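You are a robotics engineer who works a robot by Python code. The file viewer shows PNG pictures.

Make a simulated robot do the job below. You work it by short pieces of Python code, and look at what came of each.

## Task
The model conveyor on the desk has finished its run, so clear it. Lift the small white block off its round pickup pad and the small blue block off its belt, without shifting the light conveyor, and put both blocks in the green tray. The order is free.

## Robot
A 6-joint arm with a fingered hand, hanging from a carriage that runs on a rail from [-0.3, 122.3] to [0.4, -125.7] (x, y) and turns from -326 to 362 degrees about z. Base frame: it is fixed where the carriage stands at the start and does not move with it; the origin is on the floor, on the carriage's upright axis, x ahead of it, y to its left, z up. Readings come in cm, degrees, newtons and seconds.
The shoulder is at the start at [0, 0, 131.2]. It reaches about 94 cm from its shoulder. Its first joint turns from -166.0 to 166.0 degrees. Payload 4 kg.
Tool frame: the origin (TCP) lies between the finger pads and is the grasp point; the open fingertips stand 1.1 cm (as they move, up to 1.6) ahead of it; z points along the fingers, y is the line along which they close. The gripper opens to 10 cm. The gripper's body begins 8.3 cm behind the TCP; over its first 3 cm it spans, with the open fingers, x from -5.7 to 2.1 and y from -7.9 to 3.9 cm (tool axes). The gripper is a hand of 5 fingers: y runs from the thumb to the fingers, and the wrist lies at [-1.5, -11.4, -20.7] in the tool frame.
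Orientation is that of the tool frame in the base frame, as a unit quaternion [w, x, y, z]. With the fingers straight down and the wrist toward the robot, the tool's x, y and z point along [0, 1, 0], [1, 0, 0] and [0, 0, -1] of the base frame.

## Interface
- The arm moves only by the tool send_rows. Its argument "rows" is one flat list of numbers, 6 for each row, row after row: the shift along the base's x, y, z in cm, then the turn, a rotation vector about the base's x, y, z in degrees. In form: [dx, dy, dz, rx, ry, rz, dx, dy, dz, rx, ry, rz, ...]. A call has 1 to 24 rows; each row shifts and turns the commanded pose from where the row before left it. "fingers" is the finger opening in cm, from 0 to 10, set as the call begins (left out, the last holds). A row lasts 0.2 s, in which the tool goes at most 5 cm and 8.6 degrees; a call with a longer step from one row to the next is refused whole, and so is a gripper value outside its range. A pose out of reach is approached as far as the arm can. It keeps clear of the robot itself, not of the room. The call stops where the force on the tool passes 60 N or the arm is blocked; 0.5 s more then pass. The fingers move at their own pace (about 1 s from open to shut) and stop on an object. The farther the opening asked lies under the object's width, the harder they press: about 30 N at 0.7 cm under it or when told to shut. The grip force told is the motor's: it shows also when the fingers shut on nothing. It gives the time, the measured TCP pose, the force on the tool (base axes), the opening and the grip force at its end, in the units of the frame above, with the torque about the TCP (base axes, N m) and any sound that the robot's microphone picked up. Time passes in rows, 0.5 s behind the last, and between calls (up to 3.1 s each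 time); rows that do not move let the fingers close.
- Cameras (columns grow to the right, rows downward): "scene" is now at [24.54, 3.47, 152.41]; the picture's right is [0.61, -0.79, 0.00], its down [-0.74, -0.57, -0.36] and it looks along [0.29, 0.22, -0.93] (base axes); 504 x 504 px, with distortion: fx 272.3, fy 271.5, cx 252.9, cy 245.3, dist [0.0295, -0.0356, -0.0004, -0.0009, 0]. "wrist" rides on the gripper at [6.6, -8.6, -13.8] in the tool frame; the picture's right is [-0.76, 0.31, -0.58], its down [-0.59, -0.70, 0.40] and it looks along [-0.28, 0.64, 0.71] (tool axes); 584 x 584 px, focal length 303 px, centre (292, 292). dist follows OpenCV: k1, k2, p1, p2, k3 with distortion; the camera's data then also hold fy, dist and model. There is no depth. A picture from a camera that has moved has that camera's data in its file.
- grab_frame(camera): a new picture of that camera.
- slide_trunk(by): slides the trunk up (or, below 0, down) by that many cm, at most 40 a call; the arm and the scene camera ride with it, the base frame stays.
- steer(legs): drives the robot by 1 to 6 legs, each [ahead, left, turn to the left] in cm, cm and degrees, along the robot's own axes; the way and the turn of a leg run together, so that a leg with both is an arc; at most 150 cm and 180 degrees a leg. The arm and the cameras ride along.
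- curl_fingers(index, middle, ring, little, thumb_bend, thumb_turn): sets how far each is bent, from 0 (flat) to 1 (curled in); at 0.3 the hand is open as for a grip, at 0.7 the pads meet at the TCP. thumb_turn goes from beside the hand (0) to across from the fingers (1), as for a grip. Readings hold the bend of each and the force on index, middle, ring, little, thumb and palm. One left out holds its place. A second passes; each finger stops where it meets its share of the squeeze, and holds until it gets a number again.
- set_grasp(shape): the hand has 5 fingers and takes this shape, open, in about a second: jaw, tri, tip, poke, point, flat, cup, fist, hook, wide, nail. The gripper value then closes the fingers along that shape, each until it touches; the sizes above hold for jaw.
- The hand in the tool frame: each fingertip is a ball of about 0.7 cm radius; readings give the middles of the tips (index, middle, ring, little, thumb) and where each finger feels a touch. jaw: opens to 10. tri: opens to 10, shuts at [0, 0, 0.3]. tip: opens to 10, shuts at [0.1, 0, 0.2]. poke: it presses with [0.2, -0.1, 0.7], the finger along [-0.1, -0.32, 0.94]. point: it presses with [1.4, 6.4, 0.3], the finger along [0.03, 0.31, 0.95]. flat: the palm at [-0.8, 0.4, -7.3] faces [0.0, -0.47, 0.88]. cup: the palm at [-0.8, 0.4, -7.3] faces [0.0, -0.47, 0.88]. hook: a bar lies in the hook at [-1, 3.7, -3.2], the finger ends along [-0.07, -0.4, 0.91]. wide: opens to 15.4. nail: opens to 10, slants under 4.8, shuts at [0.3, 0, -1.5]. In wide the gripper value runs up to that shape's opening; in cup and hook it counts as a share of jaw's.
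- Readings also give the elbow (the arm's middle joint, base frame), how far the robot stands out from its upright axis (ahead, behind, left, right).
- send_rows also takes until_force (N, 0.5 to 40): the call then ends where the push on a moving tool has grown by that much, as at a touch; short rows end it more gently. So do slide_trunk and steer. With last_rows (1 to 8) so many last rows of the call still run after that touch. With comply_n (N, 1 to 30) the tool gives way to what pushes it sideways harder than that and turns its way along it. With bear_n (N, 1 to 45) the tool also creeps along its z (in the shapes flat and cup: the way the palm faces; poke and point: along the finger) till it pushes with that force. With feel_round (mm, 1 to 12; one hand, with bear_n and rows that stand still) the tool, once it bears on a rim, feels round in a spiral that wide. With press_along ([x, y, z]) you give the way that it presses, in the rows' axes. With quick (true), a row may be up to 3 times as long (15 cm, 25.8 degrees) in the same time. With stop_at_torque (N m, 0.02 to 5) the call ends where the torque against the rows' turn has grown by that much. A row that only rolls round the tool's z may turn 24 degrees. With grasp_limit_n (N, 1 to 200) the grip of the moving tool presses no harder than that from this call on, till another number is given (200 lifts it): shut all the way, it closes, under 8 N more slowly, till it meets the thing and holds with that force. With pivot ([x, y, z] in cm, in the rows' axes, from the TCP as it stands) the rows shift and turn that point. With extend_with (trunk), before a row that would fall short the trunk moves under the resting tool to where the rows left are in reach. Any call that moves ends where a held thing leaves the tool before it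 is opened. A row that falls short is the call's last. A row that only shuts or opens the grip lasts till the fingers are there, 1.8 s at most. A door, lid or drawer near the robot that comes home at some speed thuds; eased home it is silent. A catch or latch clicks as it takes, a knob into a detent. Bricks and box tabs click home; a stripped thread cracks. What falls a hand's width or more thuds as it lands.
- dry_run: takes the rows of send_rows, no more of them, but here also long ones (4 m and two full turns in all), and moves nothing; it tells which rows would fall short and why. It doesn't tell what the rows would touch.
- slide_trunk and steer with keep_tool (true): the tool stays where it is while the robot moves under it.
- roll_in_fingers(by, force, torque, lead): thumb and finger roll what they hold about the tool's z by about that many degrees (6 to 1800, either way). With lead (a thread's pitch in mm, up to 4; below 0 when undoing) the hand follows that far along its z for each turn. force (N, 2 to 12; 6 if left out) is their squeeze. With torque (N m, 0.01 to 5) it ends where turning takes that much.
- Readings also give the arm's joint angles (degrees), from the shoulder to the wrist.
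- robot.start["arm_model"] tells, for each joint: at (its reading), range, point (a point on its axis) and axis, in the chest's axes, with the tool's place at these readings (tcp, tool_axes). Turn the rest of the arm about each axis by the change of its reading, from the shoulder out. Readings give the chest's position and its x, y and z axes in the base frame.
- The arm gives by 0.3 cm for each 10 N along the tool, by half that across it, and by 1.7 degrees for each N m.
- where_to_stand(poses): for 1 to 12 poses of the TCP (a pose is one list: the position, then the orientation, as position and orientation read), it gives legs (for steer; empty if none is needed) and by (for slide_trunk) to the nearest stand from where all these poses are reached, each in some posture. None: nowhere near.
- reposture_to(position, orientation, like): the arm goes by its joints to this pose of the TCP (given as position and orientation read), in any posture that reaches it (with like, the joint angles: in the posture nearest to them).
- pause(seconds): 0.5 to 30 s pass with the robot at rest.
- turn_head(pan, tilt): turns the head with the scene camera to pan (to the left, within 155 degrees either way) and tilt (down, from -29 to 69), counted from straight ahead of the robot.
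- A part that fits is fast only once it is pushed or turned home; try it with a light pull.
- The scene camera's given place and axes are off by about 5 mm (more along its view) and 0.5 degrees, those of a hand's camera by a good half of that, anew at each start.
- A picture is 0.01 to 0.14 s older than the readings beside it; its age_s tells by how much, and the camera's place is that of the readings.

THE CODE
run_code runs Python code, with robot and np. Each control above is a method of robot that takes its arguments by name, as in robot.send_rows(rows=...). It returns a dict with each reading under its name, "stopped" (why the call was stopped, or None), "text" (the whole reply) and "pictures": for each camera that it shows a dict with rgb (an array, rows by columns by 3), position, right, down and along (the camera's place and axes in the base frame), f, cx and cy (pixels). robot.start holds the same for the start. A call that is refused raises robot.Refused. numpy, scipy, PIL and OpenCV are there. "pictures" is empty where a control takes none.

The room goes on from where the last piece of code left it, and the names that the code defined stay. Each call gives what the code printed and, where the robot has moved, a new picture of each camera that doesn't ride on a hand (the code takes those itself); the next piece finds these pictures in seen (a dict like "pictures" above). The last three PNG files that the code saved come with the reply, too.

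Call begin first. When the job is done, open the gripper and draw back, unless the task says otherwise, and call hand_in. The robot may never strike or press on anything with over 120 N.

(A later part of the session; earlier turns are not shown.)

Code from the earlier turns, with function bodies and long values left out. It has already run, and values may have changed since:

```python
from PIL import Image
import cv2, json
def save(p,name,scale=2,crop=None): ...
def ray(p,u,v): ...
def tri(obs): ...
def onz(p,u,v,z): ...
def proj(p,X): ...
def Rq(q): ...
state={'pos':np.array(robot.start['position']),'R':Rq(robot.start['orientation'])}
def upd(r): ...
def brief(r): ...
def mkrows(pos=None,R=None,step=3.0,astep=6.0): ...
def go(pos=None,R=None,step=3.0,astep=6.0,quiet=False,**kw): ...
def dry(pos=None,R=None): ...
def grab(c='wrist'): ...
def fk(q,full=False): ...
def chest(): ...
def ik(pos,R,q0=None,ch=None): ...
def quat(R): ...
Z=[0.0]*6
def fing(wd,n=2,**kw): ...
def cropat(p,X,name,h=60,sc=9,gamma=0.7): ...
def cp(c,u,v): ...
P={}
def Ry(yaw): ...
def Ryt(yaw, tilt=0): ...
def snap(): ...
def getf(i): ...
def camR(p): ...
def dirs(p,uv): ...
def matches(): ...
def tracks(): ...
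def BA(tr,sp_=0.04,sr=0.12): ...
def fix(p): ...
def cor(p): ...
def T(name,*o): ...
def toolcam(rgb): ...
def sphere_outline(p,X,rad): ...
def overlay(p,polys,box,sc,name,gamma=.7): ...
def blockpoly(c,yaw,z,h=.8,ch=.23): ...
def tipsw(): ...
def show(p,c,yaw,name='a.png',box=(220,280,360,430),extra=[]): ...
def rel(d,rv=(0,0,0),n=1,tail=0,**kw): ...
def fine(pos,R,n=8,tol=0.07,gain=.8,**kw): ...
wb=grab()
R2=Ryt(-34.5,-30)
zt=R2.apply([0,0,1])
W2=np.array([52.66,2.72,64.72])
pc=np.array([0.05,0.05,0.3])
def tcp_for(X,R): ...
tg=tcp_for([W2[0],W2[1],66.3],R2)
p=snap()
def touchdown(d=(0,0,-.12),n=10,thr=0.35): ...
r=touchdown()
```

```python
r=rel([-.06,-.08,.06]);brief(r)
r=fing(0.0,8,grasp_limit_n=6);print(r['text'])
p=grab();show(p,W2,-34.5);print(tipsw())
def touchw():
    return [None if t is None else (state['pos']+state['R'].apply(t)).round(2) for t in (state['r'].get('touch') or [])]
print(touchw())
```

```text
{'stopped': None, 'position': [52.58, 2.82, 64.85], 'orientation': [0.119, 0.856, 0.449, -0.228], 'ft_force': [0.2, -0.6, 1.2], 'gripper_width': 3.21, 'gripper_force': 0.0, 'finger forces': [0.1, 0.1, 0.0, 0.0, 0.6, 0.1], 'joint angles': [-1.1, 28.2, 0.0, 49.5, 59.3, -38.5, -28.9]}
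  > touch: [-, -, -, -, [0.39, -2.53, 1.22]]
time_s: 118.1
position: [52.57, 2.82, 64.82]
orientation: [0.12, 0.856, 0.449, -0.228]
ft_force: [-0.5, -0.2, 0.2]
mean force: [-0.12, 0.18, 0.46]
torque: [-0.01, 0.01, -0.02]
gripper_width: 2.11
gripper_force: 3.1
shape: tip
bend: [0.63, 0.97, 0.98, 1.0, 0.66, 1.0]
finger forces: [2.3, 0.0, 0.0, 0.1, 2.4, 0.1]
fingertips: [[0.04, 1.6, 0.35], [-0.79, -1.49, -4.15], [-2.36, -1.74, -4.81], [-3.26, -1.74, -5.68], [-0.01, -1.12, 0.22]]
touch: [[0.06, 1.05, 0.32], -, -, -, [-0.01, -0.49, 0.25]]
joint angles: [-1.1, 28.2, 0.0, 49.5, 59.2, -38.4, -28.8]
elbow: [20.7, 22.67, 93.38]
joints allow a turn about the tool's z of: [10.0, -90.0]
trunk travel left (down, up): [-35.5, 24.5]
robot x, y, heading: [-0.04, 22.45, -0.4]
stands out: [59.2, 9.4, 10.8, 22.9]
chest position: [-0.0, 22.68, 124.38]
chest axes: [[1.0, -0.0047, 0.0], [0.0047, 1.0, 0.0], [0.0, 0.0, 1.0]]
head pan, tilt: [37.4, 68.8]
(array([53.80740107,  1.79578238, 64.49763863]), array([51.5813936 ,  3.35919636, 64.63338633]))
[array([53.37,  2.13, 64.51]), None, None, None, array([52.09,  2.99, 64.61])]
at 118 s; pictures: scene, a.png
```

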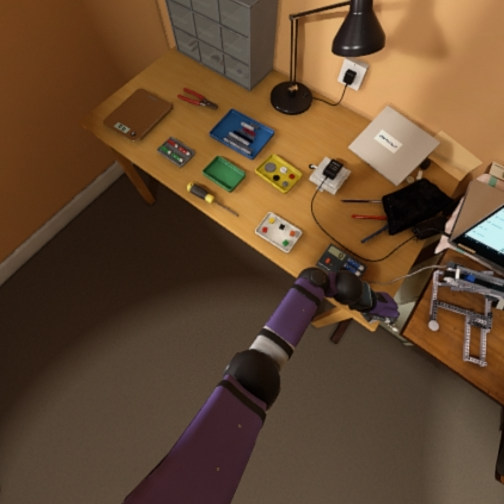

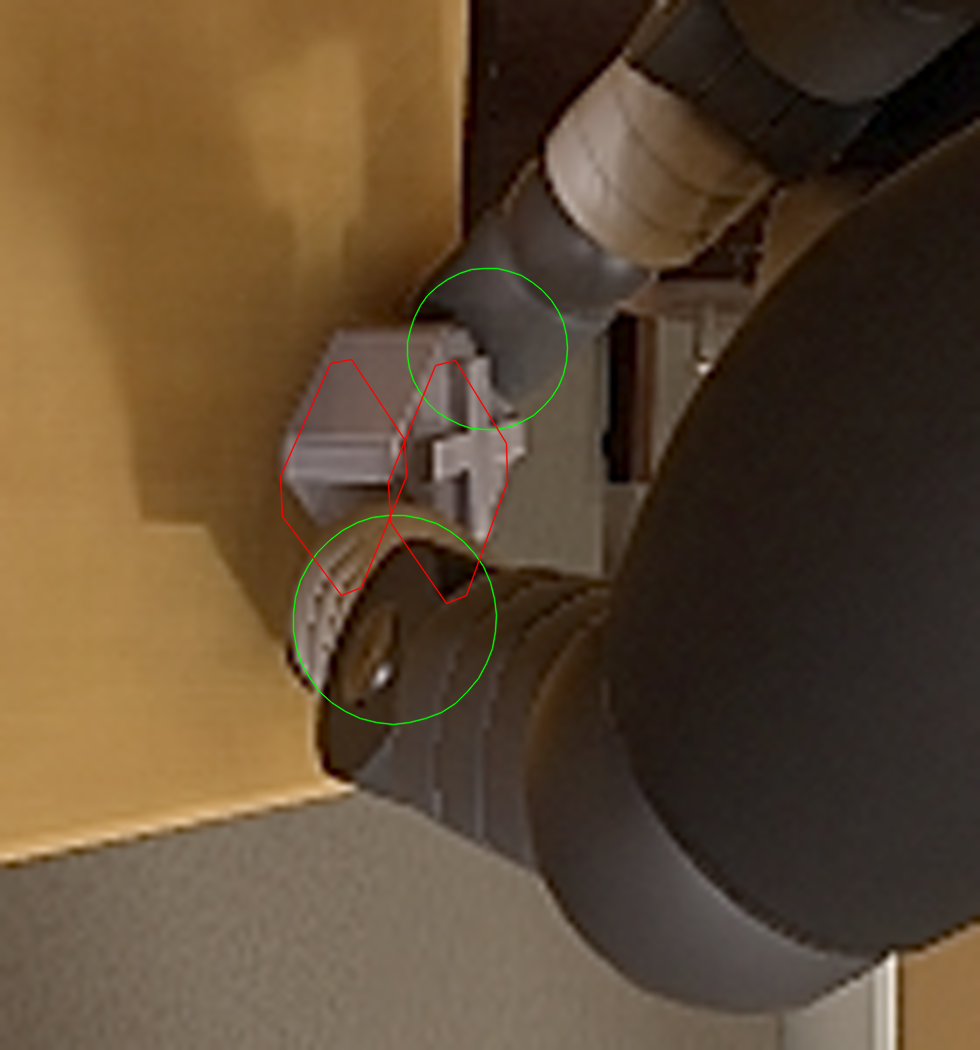

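```python
pg=[p]
r=rel([0.1,0.3,.3],n=2);brief(r)
r=rel([0.8,4.2,0.1],n=12);brief(r);print(r['fingertips'])
pg.append(grab())
r=upd(robot.pause(seconds=5));brief(r);print(r['fingertips'])
pg.append(grab())
def strip(ps,name,box=(250,310,320,385),sc=7,g=.7):
    ims=[cv2.resize(np.ascontiguousarray((255*(p['rgb']/255.)**g).astype(np.uint8)[box[1]:box[3],box[0]:box[2]]),None,fx=sc,fy=sc,interpolation=cv2.INTER_CUBIC) for p in ps]
    Image.fromarray(np.hstack(ims)).save(name)
strip(pg,'a.png')
```

```text
{'stopped': None, 'position': [52.67, 3.12, 65.08], 'orientation': [0.12, 0.856, 0.449, -0.228], 'ft_force': [0.4, 0.1, 0.1], 'gripper_width': 2.11, 'gripper_force': 2.5, 'finger forces': [2.3, 0.0, 0.0, 0.0, 2.3, 0.1], 'joint angles': [-1.5, 28.2, 0.0, 49.9, 59.9, -38.7, -29.4]}
  > touch: [[0.11, 1.1, 0.31], -, -, -, [0.0, -0.47, 0.21]]
{'stopped': None, 'position': [53.53, 7.37, 65.19], 'orientation': [0.12, 0.856, 0.449, -0.228], 'ft_force': [-0.5, -0.8, 0.2], 'gripper_width': 2.11, 'gripper_force': 3.2, 'finger forces': [2.3, 0.0, 0.0, 0.0, 2.2, 0.0], 'joint angles': [-6.8, 30.4, 0.0, 46.3, 63.6, -39.1, -27.0]}
  > touch: [[0.03, 1.13, 0.3], -, -, -, [0.05, -0.54, 0.12]]
[[0.04, 1.6, 0.35], [-0.79, -1.49, -4.15], [-2.36, -1.74, -4.81], [-3.26, -1.74, -5.68], [-0.01, -1.12, 0.22]]
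{'stopped': None, 'position': [53.58, 7.39, 65.2], 'orientation': [0.12, 0.856, 0.449, -0.228], 'ft_force': [-0.3, 0.5, 0.1], 'gripper_width': 2.05, 'gripper_force': 2.8, 'finger forces': [2.5, 0.0, 0.0, 0.0, 2.3, 0.0], 'joint angles': [-6.8, 30.5, 0.0, 46.2, 63.6, -39.1, -27.0]}
  > touch: [[-0.07, 1.01, 0.25], -, -, -, [-0.03, -0.48, 0.31]]
[[0.04, 1.6, 0.35], [-0.76, -1.38, -3.99], [-2.36, -1.74, -4.81], [-3.26, -1.74, -5.68], [-0.11, -1.1, 0.19]]
at 127 s; pictures: scene, a.png
```

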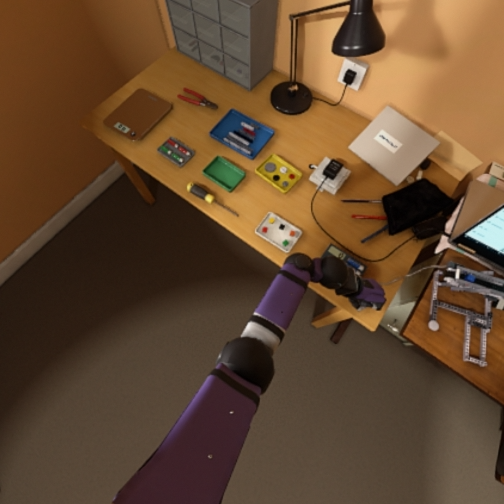

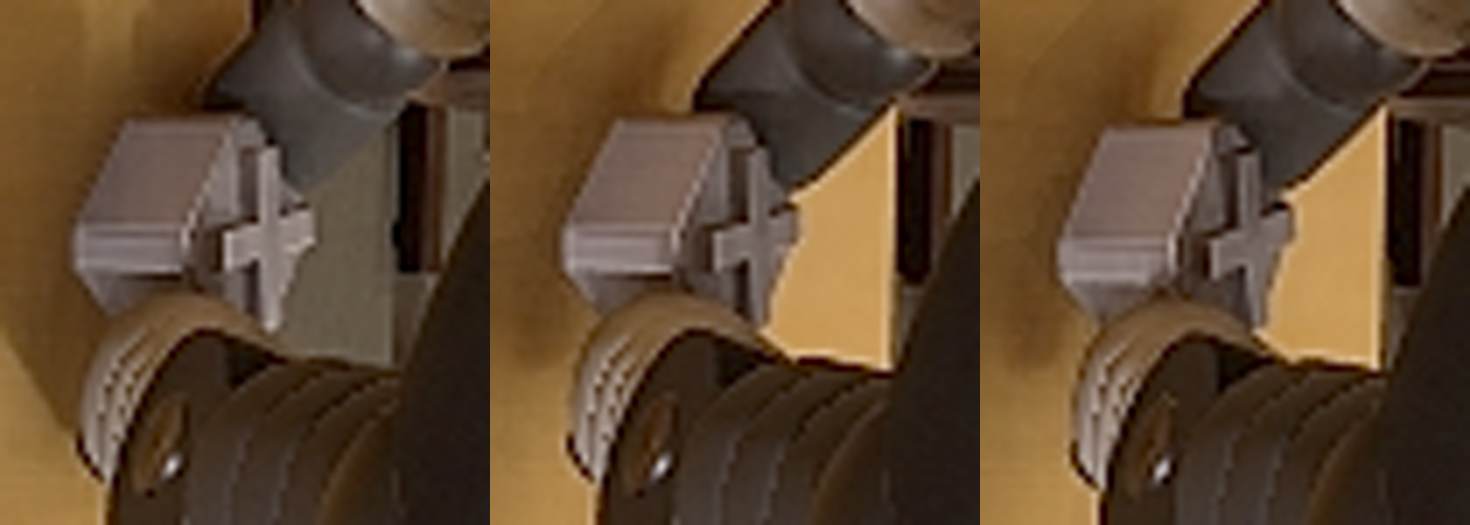

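```python
r=rel([0,0,-.3],n=3,until_force=1.5);brief(r)
r=fing(3.0,5);brief(r)
r=rel([0,0,4],n=4)
R3=Ry(-34.5)
go([52,9,72],R2,quiet=True)
pa=snap()
go([52,7,72],R3,step=1.5,astep=4)
pb=snap()
go([53.4,6.5,68.5],R3,step=1.5,astep=4)
r=upd(robot.set_grasp(shape='nail'));r=fing(2.8,5);print(r['fingertips'])
pc_=snap()
W3=np.array([53.65,7.1,64.72])
e1=cropat(pa,W3,'a.png',40,12,.8);e2=cropat(pb,W3,'b.png',40,12,.8);e3=cropat(pc_,W3,'c.png',40,12,.8)
```

```text
{'stopped': None, 'position': [53.51, 7.39, 64.86], 'orientation': [0.12, 0.856, 0.449, -0.228], 'ft_force': [0.5, -0.7, -0.7], 'gripper_width': 2.04, 'gripper_force': 3.4, 'finger forces': [2.4, 0.0, 0.0, 0.0, 2.5, 0.0], 'joint angles': [-6.7, 30.4, 0.0, 45.8, 63.1, -38.8, -26.4]}
  > touch: [[0.05, 0.99, 0.26], -, -, -, [-0.02, -0.47, 0.17]]
{'stopped': None, 'position': [53.52, 7.39, 64.87], 'orientation': [0.12, 0.856, 0.449, -0.228], 'ft_force': [1.2, -0.1, -0.8], 'gripper_width': 3.31, 'gripper_force': 0.0, 'finger forces': [0.0, 0.0, 0.0, 0.0, 0.1, 0.0], 'joint angles': [-6.7, 30.4, 0.0, 45.8, 63.1, -38.8, -26.4]}
{'stopped': None, 'position': [51.87, 7.12, 72.16], 'orientation': [0.0, 0.886, 0.464, -0.002], 'ft_force': [-0.9, 0.0, 1.0], 'gripper_width': 3.31, 'gripper_force': 0.1, 'finger forces': [0.0, 0.0, 0.1, 0.0, 0.1, 0.0], 'joint angles': [6.8, 12.8, 0.0, 91.5, 41.7, -65.1, -16.2]}
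{'stopped': None, 'position': [53.37, 6.36, 68.39], 'orientation': [0.002, 0.884, 0.468, 0.002], 'ft_force': [0.0, 0.2, 0.1], 'gripper_width': 3.31, 'gripper_force': 0.0, 'finger forces': [0.1, 0.1, 0.1, 0.0, 0.0, 0.0], 'joint angles': [9.3, 13.3, 0.0, 83.7, 29.3, -58.9, -5.6]}
[[0.25, 2.07, -1.41], [-0.83, -1.16, -3.21], [-2.4, -1.67, -4.09], [-3.31, -1.46, -4.95], [0.13, -2.16, -1.49]]
a.png origin 175 287 scale 12
b.png origin 186 311 scale 12
c.png origin 202 320 scale 12
at 140 s; pictures: scene, a.png, b.png, c.png
```

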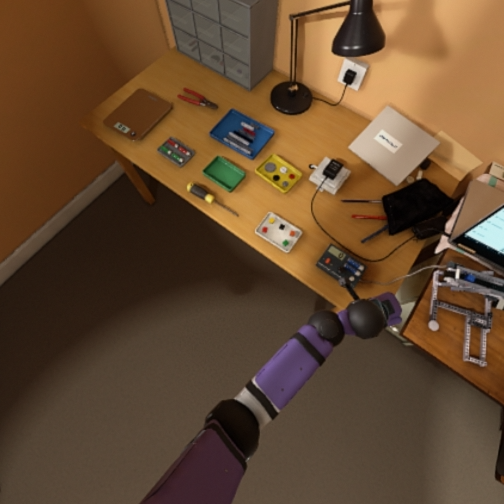

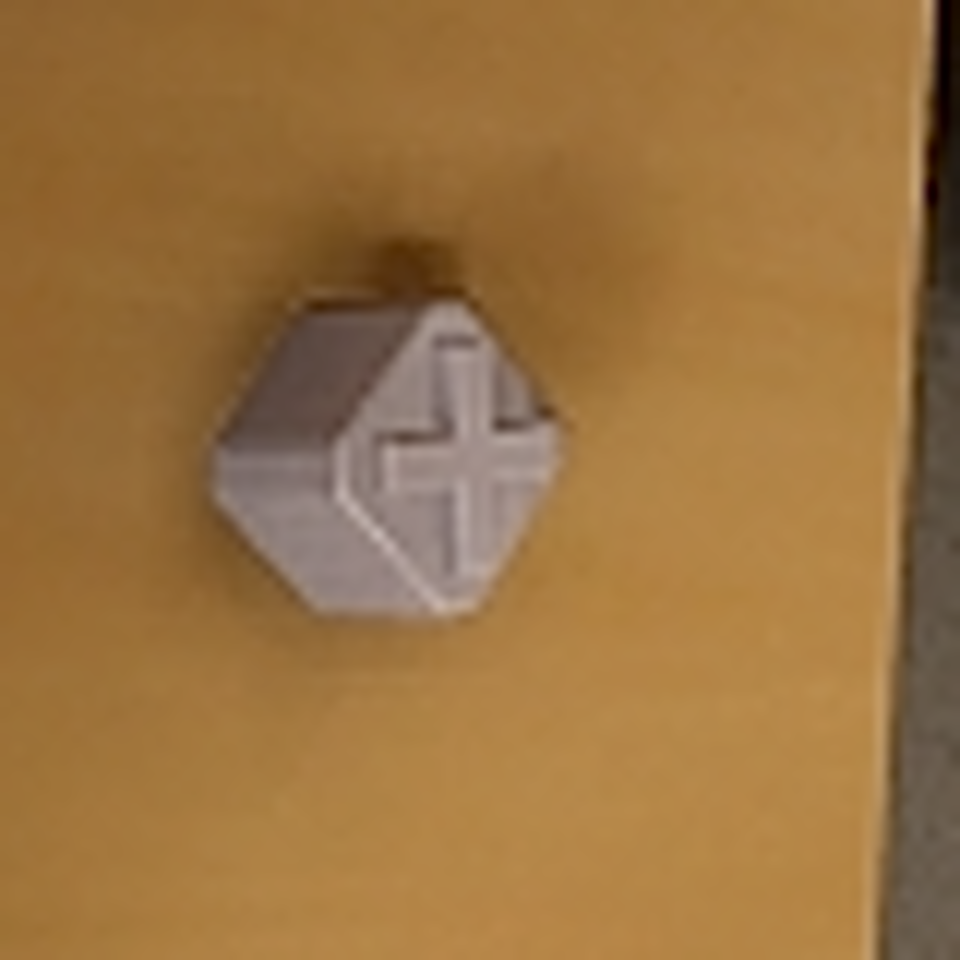

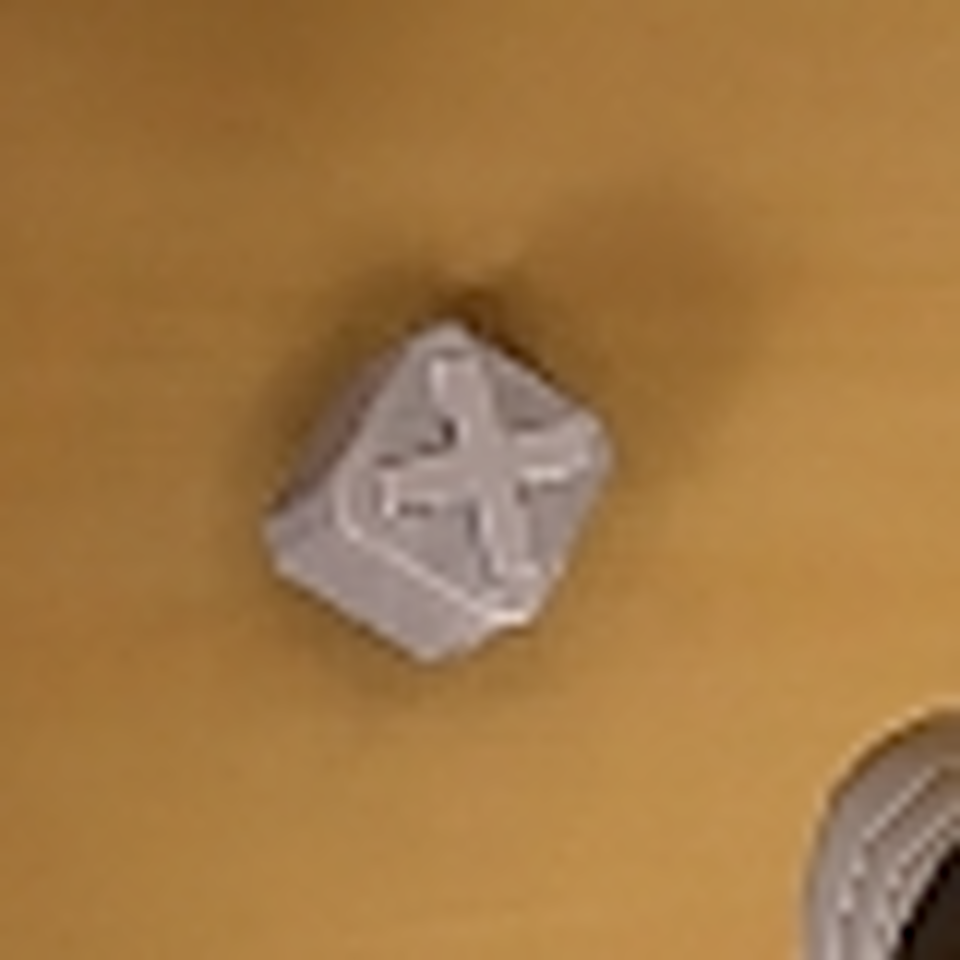

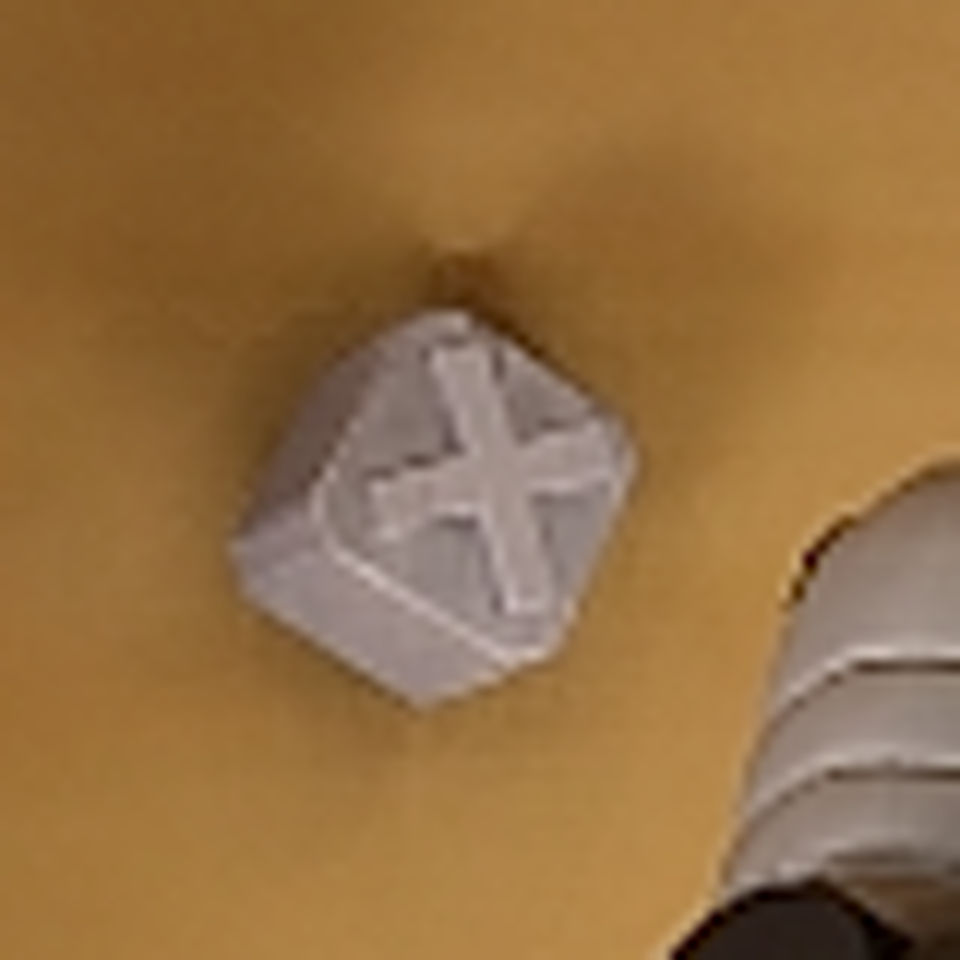

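```python
T('wc',(e1,472,462),(e2,483,470),(e3,492,480))
T('L',(e1,338,468),(e2,345,510),(e3,320,522))
T('Tp',(e1,447,303),(e2,450,325),(e3,445,313))
T('R',(e1,562,440),(e2,606,440),(e3,633,450))
T('Bt',(e1,458,610),(e2,515,620),(e3,535,655))
T('Lb',(e1,215,473),(e2,272,545),(e3,238,570))
W3=np.mean([P[k] for k in ('L','Tp','R','Bt')],0);print(W3)
tg=np.array([W3[0],W3[1],65.0])-R3.apply([0.2,0,0])
go(tg,R3,step=.7,until_force=3);fine(tg,R3)
r=rel([0,0,-1.4],n=4,until_force=2);brief(r)
r=touchdown();print(tipsw(),touchw())
p=snap();show(p,W3,-34.5)
```

```text
wc [53.69  6.79 64.53] [0.07, 0.03, 0.06]
L [53.57  7.64 64.22] [0.09, 0.04, 0.05]
Tp [54.73  6.76 64.19] [0.05, 0.02, 0.06]
R [53.9   5.77 64.35] [0.09, 0.04, 0.09]
Bt [52.77  6.54 64.29] [0.07, 0.04, 0.06]
Lb [53.55  7.74 63.29] [0.07, 0.02, 0.06]
[53.7425  6.6775 64.2625]
{'stopped': None, 'position': [53.69, 6.65, 65.04], 'orientation': [-0.002, 0.884, 0.467, 0.001], 'ft_force': [0.2, -0.7, 0.5], 'gripper_width': 2.7, 'gripper_force': 0.1, 'finger forces': [0.0, 0.0, 0.0, 0.1, 0.0, 0.0], 'joint angles': [9.9, 13.9, 0.0, 76.6, 24.2, -53.6, -0.1]}
{'stopped': None, 'position': [53.7, 6.64, 65.04], 'orientation': [-0.002, 0.884, 0.468, 0.001], 'ft_force': [0.0, 0.1, 0.2], 'gripper_width': 2.7, 'gripper_force': 0.2, 'finger forces': [0.1, 0.0, 0.1, 0.1, 0.0, 0.0], 'joint angles': [9.8, 13.8, 0.0, 77.0, 24.4, -53.9, -0.2]}
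{'stopped': None, 'position': [53.47, 6.74, 63.54], 'orientation': [-0.002, 0.884, 0.468, 0.001], 'ft_force': [-0.4, 0.5, -0.5], 'gripper_width': 2.7, 'gripper_force': 0.0, 'finger forces': [0.0, 0.1, 0.0, 0.0, 0.0, 0.1], 'joint angles': [10.0, 13.7, 0.0, 74.6, 22.9, -51.7, 1.3]}
[53.57, 6.79, 63.53] [0.1, 0.0, 0.0, 0.0, 0.0, 0.0] [-0.7, 0.5, -0.7] None None
[53.52, 6.8, 63.3] [0.0, 0.1, 0.1, 0.1, 0.0, 0.0] [0.2, 0.3, -0.8] None None
[53.47, 6.74, 63.4] [0.0, 0.0, 0.0, 0.0, 0.0, 0.1] [0.0, -1.1, 0.2] None None
[53.57, 6.76, 63.26] [0.0, 0.0, 0.0, 0.1, 0.1, 0.1] [0.8, 0.0, 0.0] None None
[53.64, 6.69, 63.06] [0.0, 0.1, 0.0, 0.0, 0.1, 0.0] [0.4, 0.5, -0.4] None None
[53.56, 6.71, 63.04] [0.5, 0.0, 0.0, 0.0, 0.0, 0.0] [-0.5, -0.1, 1.0] [[0.58, 2.15, -0.48], None, None, None, None] None
(array([55.49469601,  5.79548821, 64.4057304 ]), array([51.84919164,  8.02813386, 64.53608084])) [array([55.66,  5.98, 63.52]), None, None, None, None]
at 151 s; pictures: scene, a.png
```

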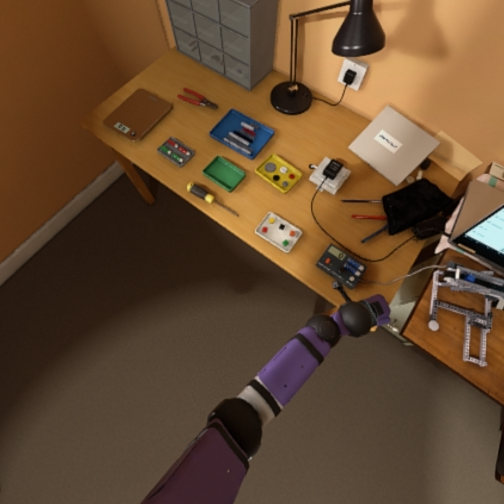

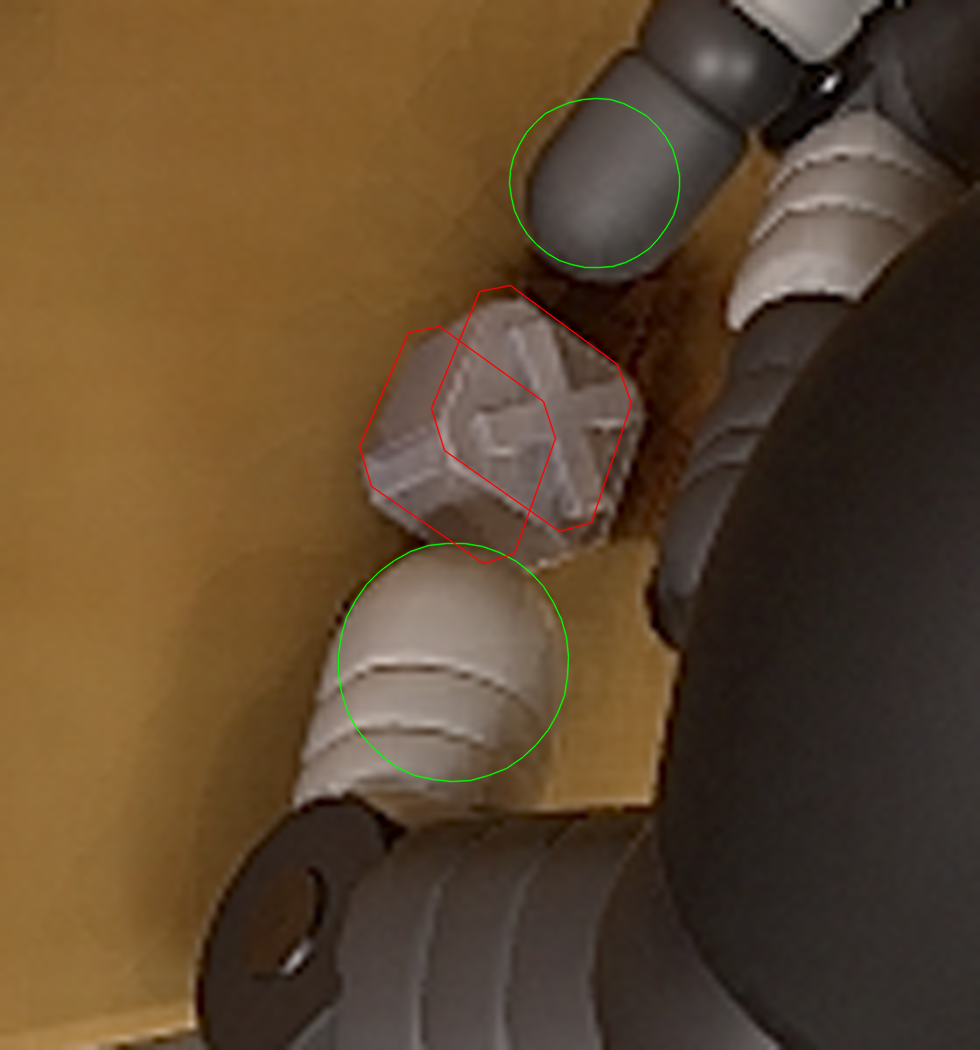

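```python
r=fing(0.0,8,grasp_limit_n=5);print(r['text']);print(touchw())
pg=[grab()]
r=rel([0,0,.6],n=3);brief(r);print(r['fingertips'])
pg.append(grab())
r=upd(robot.pause(seconds=10));brief(r);print(r['fingertips'])
pg.append(grab())
strip(pg,'a.png',box=(265,295,335,385))
```

```text
time_s: 153.7
position: [53.56, 6.71, 63.03]
orientation: [-0.002, 0.884, 0.468, 0.001]
ft_force: [-0.1, 0.0, 0.4]
mean force: [-0.08, 0.02, 0.1]
torque: [-0.01, 0.03, 0.01]
gripper_width: 0.99
gripper_force: 5.3
shape: nail
bend: [0.75, 1.0, 1.0, 1.0, 0.47, 1.0]
finger forces: [6.5, 0.1, 0.1, 0.0, 6.5, 0.0]
fingertips: [[0.47, 1.19, -1.45], [-0.8, -1.66, -4.64], [-2.27, -1.94, -5.23], [-3.03, -1.78, -5.99], [0.31, -1.38, -1.5]]
touch: [[0.4, 0.81, -1.45], -, -, -, [0.16, -0.85, -1.31]]
joint angles: [10.0, 14.0, 0.0, 73.0, 22.3, -50.4, 2.2]
elbow: [12.53, 20.51, 88.97]
joints allow a turn about the tool's z of: [50.0, -80.0]
trunk travel left (down, up): [-35.5, 24.5]
robot x, y, heading: [-0.04, 22.45, -0.4]
stands out: [58.9, 9.4, 10.8, 22.1]
chest position: [-0.0, 22.68, 124.38]
chest axes: [[1.0, -0.0047, 0.0], [0.0047, 1.0, 0.0], [0.0, 0.0, 1.0]]
head pan, tilt: [37.4, 68.8]
[array([54.45,  6.58, 64.48]), None, None, None, array([52.95,  7.31, 64.34])]
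{'stopped': None, 'position': [53.64, 6.72, 63.52], 'orientation': [-0.002, 0.884, 0.468, 0.001], 'ft_force': [1.9, 1.0, -0.7], 'gripper_width': 0.99, 'gripper_force': 5.2, 'finger forces': [6.5, 0.0, 0.0, 0.0, 6.5, 0.0], 'joint angles': [9.9, 13.9, 0.0, 74.0, 22.7, -51.2, 1.6]}
  > touch: [[0.41, 0.83, -1.38], -, -, -, [0.18, -0.85, -1.27]]
[[0.47, 1.19, -1.45], [-0.8, -1.66, -4.64], [-2.27, -1.94, -5.23], [-3.03, -1.78, -5.99], [0.31, -1.38, -1.5]]
{'stopped': None, 'position': [53.63, 6.72, 63.52], 'orientation': [-0.002, 0.884, 0.468, 0.001], 'ft_force': [-0.5, 0.5, -0.2], 'gripper_width': 0.99, 'gripper_force': 4.8, 'finger forces': [6.5, 0.0, 0.0, 0.0, 6.5, 0.1], 'joint angles': [9.9, 13.9, 0.0, 74.0, 22.7, -51.2, 1.6]}
  > touch: [[0.39, 0.77, -1.4], -, -, -, [0.25, -0.79, -1.33]]
[[0.47, 1.19, -1.45], [-0.8, -1.66, -4.64], [-2.31, -1.98, -5.17], [-3.03, -1.78, -5.99], [0.18, -1.47, -1.39]]
at 165 s; pictures: scene, a.png
```

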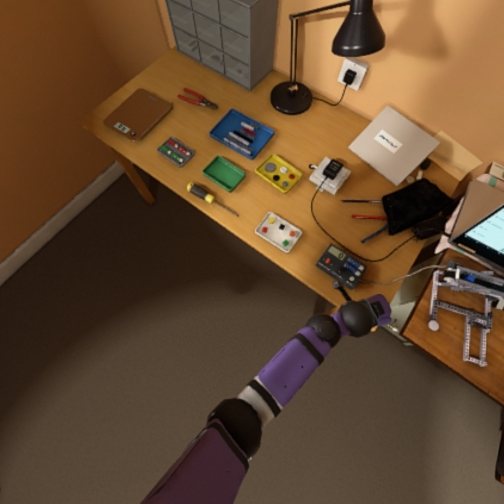

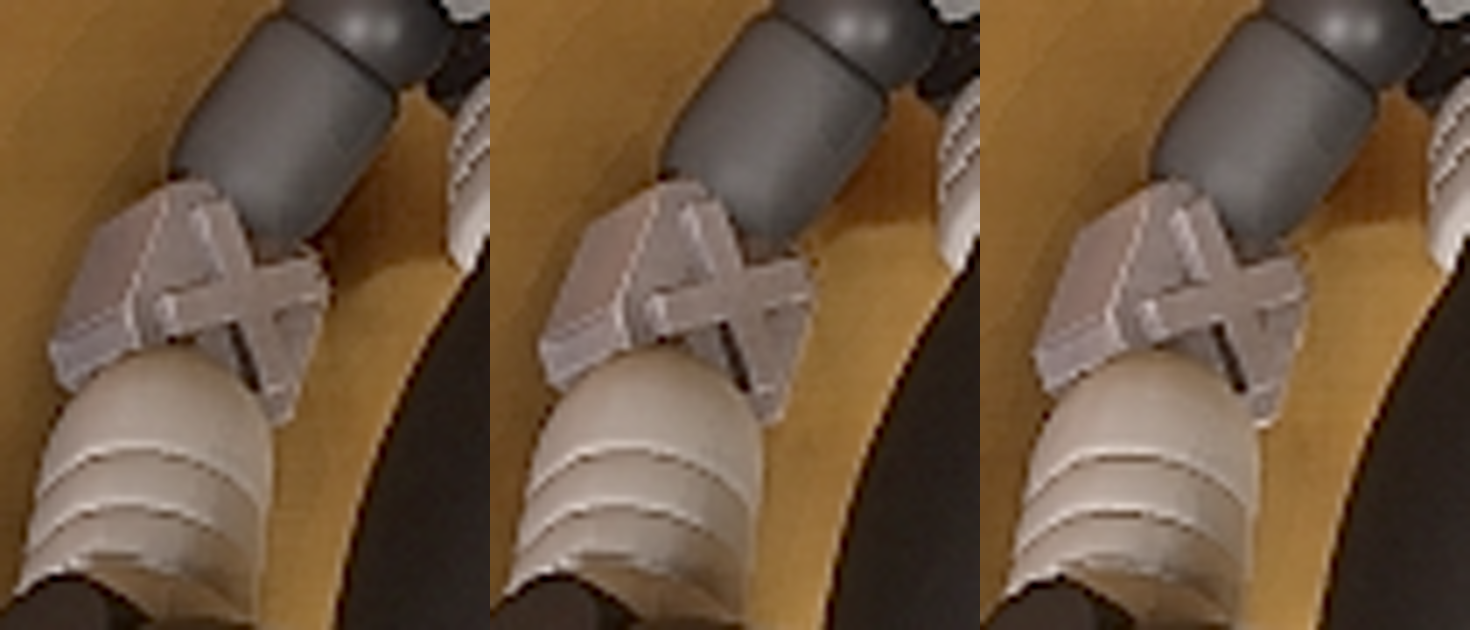

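```python
pg=pg[-1:]
r=upd(robot.send_rows(rows=[0,1.5,0,0,0,0, 0,-1.5,0,0,0,0]*3+Z));brief(r);print(r['fingertips'])
pg.append(grab())
r=upd(robot.pause(seconds=15));brief(r);print(r['fingertips'])
pg.append(grab())
strip(pg,'a.png',box=(265,295,335,385))
```

```text
{'stopped': None, 'position': [53.53, 6.74, 63.54], 'orientation': [-0.002, 0.884, 0.468, 0.001], 'ft_force': [0.9, 0.0, 0.7], 'gripper_width': 0.99, 'gripper_force': 5.2, 'finger forces': [6.6, 0.0, 0.0, 0.0, 6.6, 0.0], 'joint angles': [10.0, 13.7, 0.0, 74.6, 22.9, -51.6, 1.4]}
  > touch: [[0.38, 0.77, -1.42], -, -, -, [0.19, -0.76, -1.41]]
[[0.47, 1.19, -1.45], [-0.8, -1.66, -4.64], [-2.31, -1.98, -5.17], [-3.03, -1.78, -5.99], [0.18, -1.47, -1.39]]
{'stopped': None, 'position': [53.53, 6.73, 63.55], 'orientation': [-0.002, 0.884, 0.468, 0.001], 'ft_force': [-1.2, 0.3, 0.1], 'gripper_width': 1.11, 'gripper_force': 5.3, 'finger forces': [6.0, 0.0, 0.1, 0.0, 6.2, 0.0], 'joint angles': [10.0, 13.7, 0.0, 74.6, 22.9, -51.6, 1.4]}
  > touch: [[0.3, 0.73, -1.51], -, -, -, [0.22, -0.75, -1.41]]
[[0.47, 1.19, -1.45], [-0.8, -1.66, -4.64], [-2.32, -1.9, -5.29], [-3.24, -1.85, -6.01], [0.18, -1.47, -1.39]]
at 181 s; pictures: scene, a.png
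```

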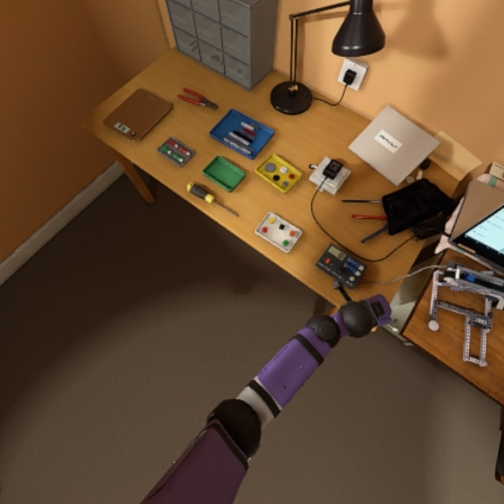

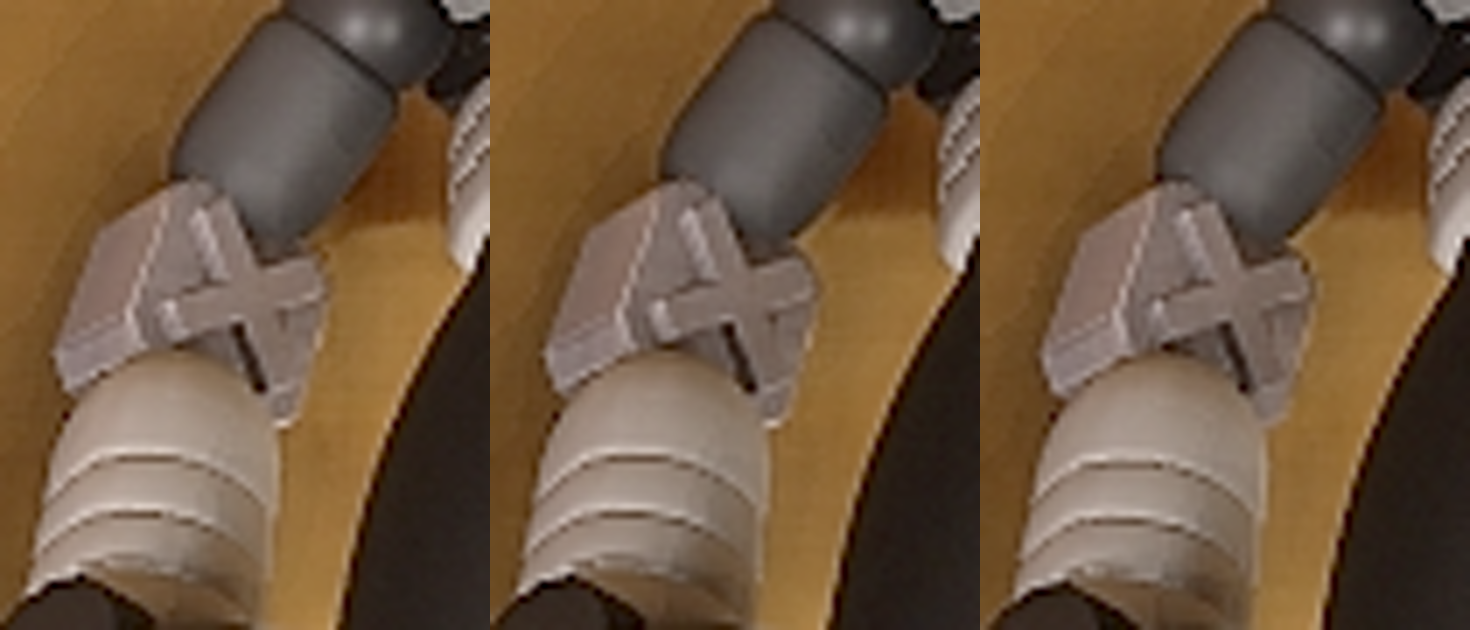

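```python
pg=pg[-1:]
r=upd(robot.steer(legs=[[0,2,0]]));brief(r);print(r['fingertips'])
pg.append(grab())
r=rel([0,0,0]);brief(r)
pg.append(grab())
strip(pg,'a.png',box=(265,295,335,385))
for cy in (25,35,45,60):
    ch=(np.array([0,cy,124.4]),np.eye(3))
    print(cy,[ik(p,R,[0,20,0,70,0,-50,0],ch) for p,R in (([64,67,64],Ry(0)),([64,67,64],Ry(30)),([64,67,70],Ry(30)))])
```

```text
{'stopped': None, 'position': [53.49, 8.62, 63.63], 'orientation': [-0.002, 0.884, 0.468, 0.001], 'ft_force': [0.3, 0.3, -0.1], 'gripper_width': 1.11, 'gripper_force': 5.0, 'finger forces': [6.0, 0.1, 0.0, 0.0, 6.2, 0.1], 'joint angles': [10.0, 13.7, 0.0, 74.6, 22.9, -51.6, 1.4]}
  > touch: [[0.27, 0.76, -1.55], -, -, -, [0.21, -0.75, -1.36]]
[[0.47, 1.19, -1.45], [-0.8, -1.66, -4.64], [-2.32, -1.9, -5.29], [-3.24, -1.85, -6.01], [0.18, -1.47, -1.39]]
{'stopped': None, 'position': [53.39, 8.79, 63.64], 'orientation': [-0.002, 0.884, 0.468, 0.001], 'ft_force': [0.8, 0.2, -0.5], 'gripper_width': 1.11, 'gripper_force': 4.6, 'finger forces': [6.1, 0.0, 0.1, 0.0, 6.1, 0.1], 'joint angles': [9.9, 13.6, 0.0, 74.8, 23.0, -51.7, 1.4]}
  > touch: [[0.36, 0.79, -1.52], -, -, -, [0.21, -0.84, -1.42]]
25 [(array([-39.1,  52.5,   0. ,  11.5,  21.5, -26.6,  21.8]), 6.93), (array([-32.8,  51.8,   0. ,  12.3,   2.1, -23.5,   1.5]), 5.56), (array([-32.8,  56.3,   0. ,  12.3,   2. , -29.4,   1.3]), 2.74)]
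35 [(array([-32.2,  50.9,   0. ,  11.6,  19.8, -26.7,  17.2]), 2.53), (array([-24.2,  50.5,   0. ,  12.3,  -3.5, -24.7,  -3.1]), 1.78), (array([-23.8,  45.1,   0. ,  33.6,  -4.9, -41.7,  -1.6]), 0.0)]
45 [(array([-23.7,  40.1,   0. ,  31.6,  17.3, -35.8,   8.9]), 0.0), (array([-13.7,  41.2,   0. ,  29.5, -11.8, -34.3,  -6.4]), 0.0), (array([-13.2,  35.5,   0. ,  51. , -15.6, -49.7,  -1.5]), 0.0)]
60 [(array([ -6.8,  28.8,   0. ,  51.9,   5.7, -43.8,   1.5]), 0.0), (array([  3.6,  35.9,   0. ,  39.3, -25.7, -40. , -10.7]), 0.0), (array([  4.5,  32.9,   0. ,  55.6, -33.4, -51.7,  -1.4]), 0.0)]
at 183 s; pictures: scene, a.png
```

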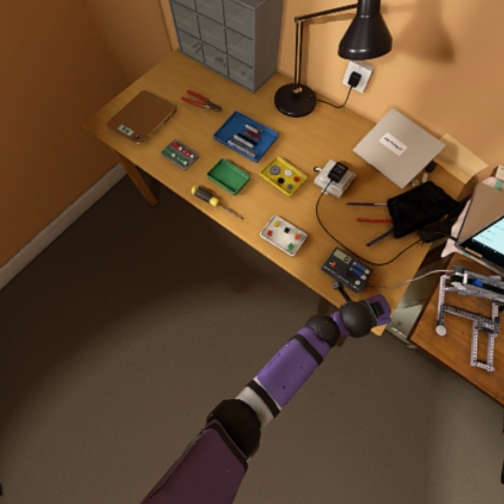

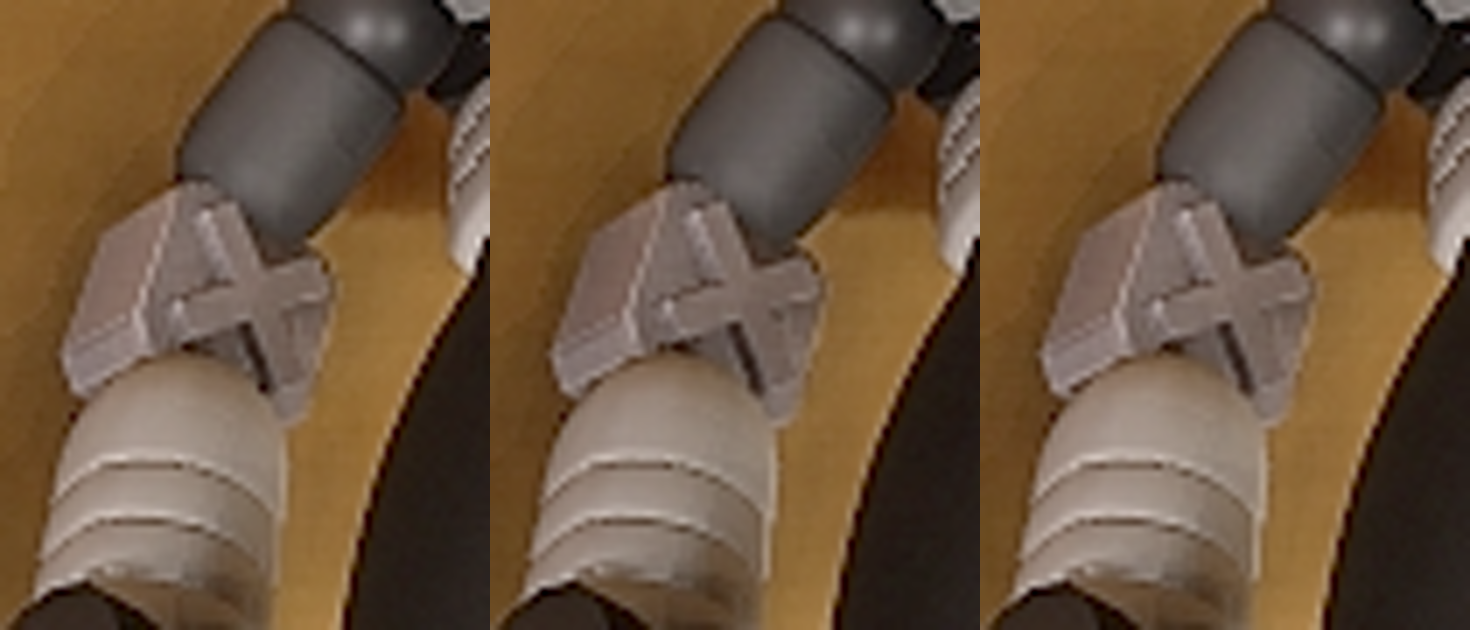

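```python
def ok(r): return (not r['stopped']) and r['finger forces'][0]>1 and r['finger forces'][4]>1
pg=pg[-1:]
r=rel([0,0,6.5],n=6);brief(r)
if ok(r): r=go([63,33,70],Ry(0),step=1.5,astep=3)
pg.append(grab())
if ok(r): r=upd(robot.steer(legs=[[0,26,0]],until_force=15));brief(r);print(r['time_s'],r['robot x, y, heading'])
p=grab();pg.append(p);save(p,'b.png',2);wt1=p
strip(pg,'a.png',box=(265,295,335,385))
```

```text
{'stopped': None, 'position': [53.47, 8.8, 70.32], 'orientation': [-0.001, 0.884, 0.468, 0.001], 'ft_force': [0.2, -0.1, -0.2], 'gripper_width': 1.0, 'gripper_force': 5.0, 'finger forces': [5.9, 0.0, 0.0, 0.0, 5.9, 0.1], 'joint angles': [8.1, 14.0, 0.0, 86.2, 33.6, -62.0, -9.1]}
  > touch: [[0.42, 0.83, -1.52], -, -, -, [0.35, -0.84, -1.46]]
{'stopped': None, 'position': [63.04, 33.21, 69.47], 'orientation': [0.0, 0.708, 0.706, -0.002], 'ft_force': [-0.8, -0.9, 0.1], 'gripper_width': 1.01, 'gripper_force': 5.3, 'finger forces': [6.1, 0.0, 0.0, 0.0, 6.1, 0.1], 'joint angles': [-9.4, 25.5, 0.0, 67.2, 10.0, -55.8, -0.9]}
  > touch: [[0.31, 0.81, -1.5], -, -, -, [0.28, -0.8, -1.51]]
{'stopped': None, 'position': [62.99, 59.16, 69.48], 'orientation': [0.0, 0.707, 0.707, -0.001], 'ft_force': [0.5, 0.1, 0.0], 'gripper_width': 1.01, 'gripper_force': 5.2, 'finger forces': [6.1, 0.0, 0.0, 0.0, 6.1, 0.0], 'joint angles': [-9.4, 25.5, 0.0, 67.2, 9.8, -55.8, -0.8]}
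  > touch: [[0.33, 0.81, -1.51], -, -, -, [0.23, -0.8, -1.55]]
194.6 [-0.12, 50.54, -0.2]
at 195 s; pictures: scene, b.png, a.png
```

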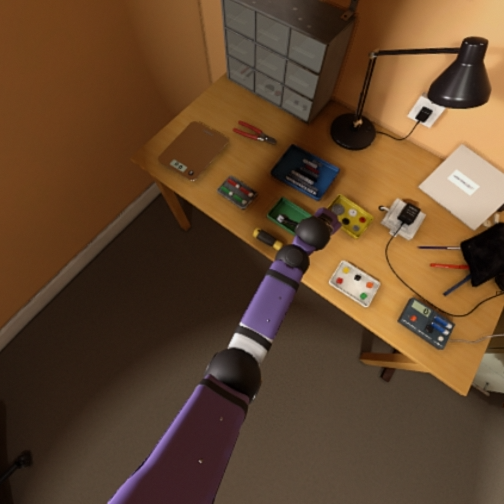

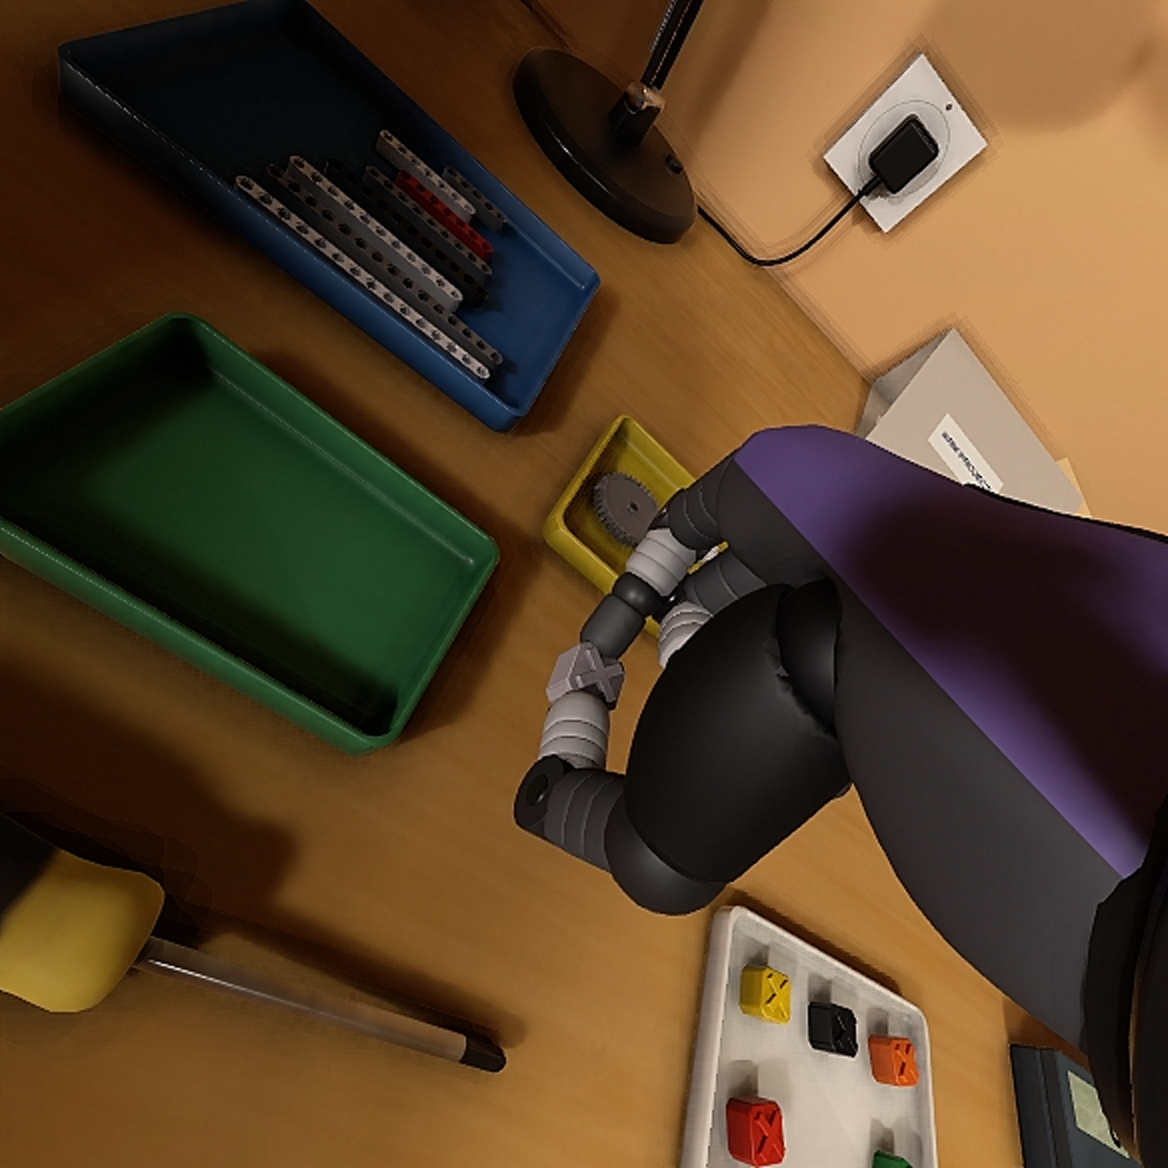

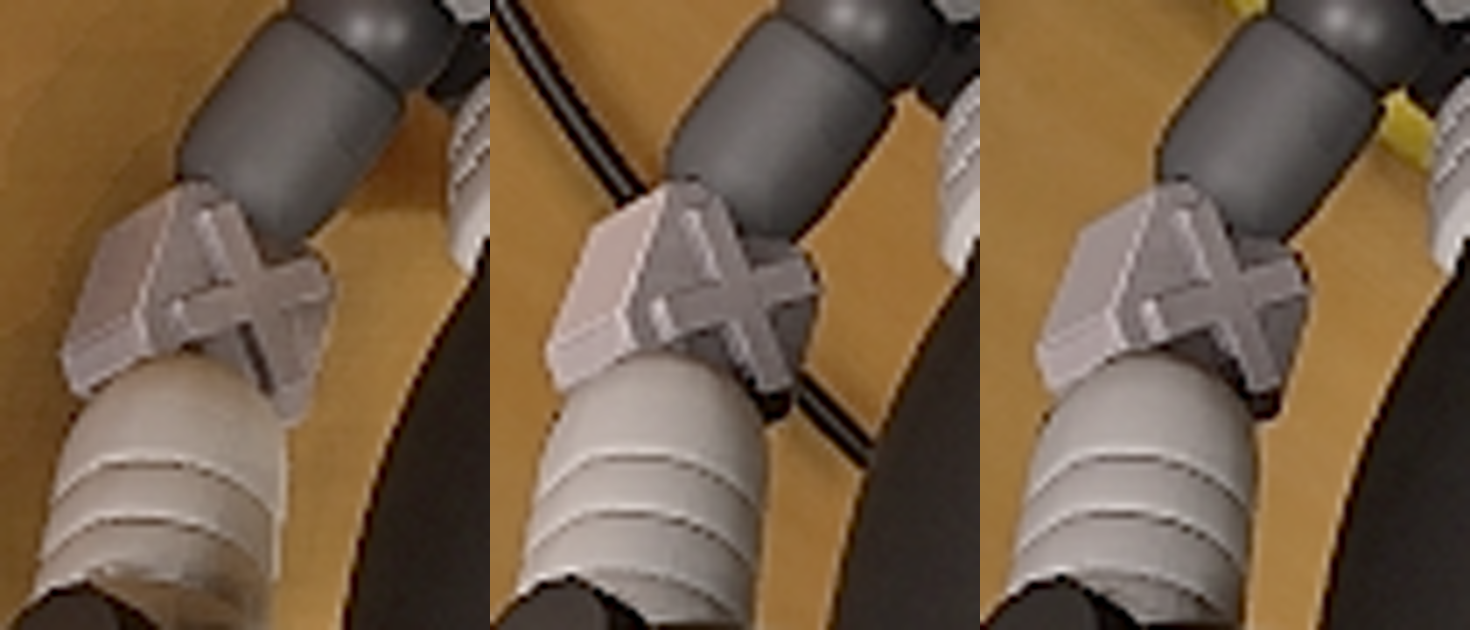

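```python
for a,b in (((44,330),(178,314)),((252,480),(497,550)),((145,580),(368,742))):
    print(tri([(fix(wb),a[0]/2,a[1]/2),(fix(wt1),b[0]/2,b[1]/2)]))
print(onz(fix(wt1),0,515/2,66),onz(fix(wt1),0,408/2,66))
```

```text
(array([69.44, 75.37, 64.73]), [0.06, 0.06])
(array([69.1 , 62.31, 65.21]), [0.13, 0.13])
(array([61.03, 62.47, 63.55]), [0.06, 0.06])
[60.44 72.96 66.  ] [62.67 74.95 66.  ]
at 195 s; pictures: none, as the robot has not moved
```

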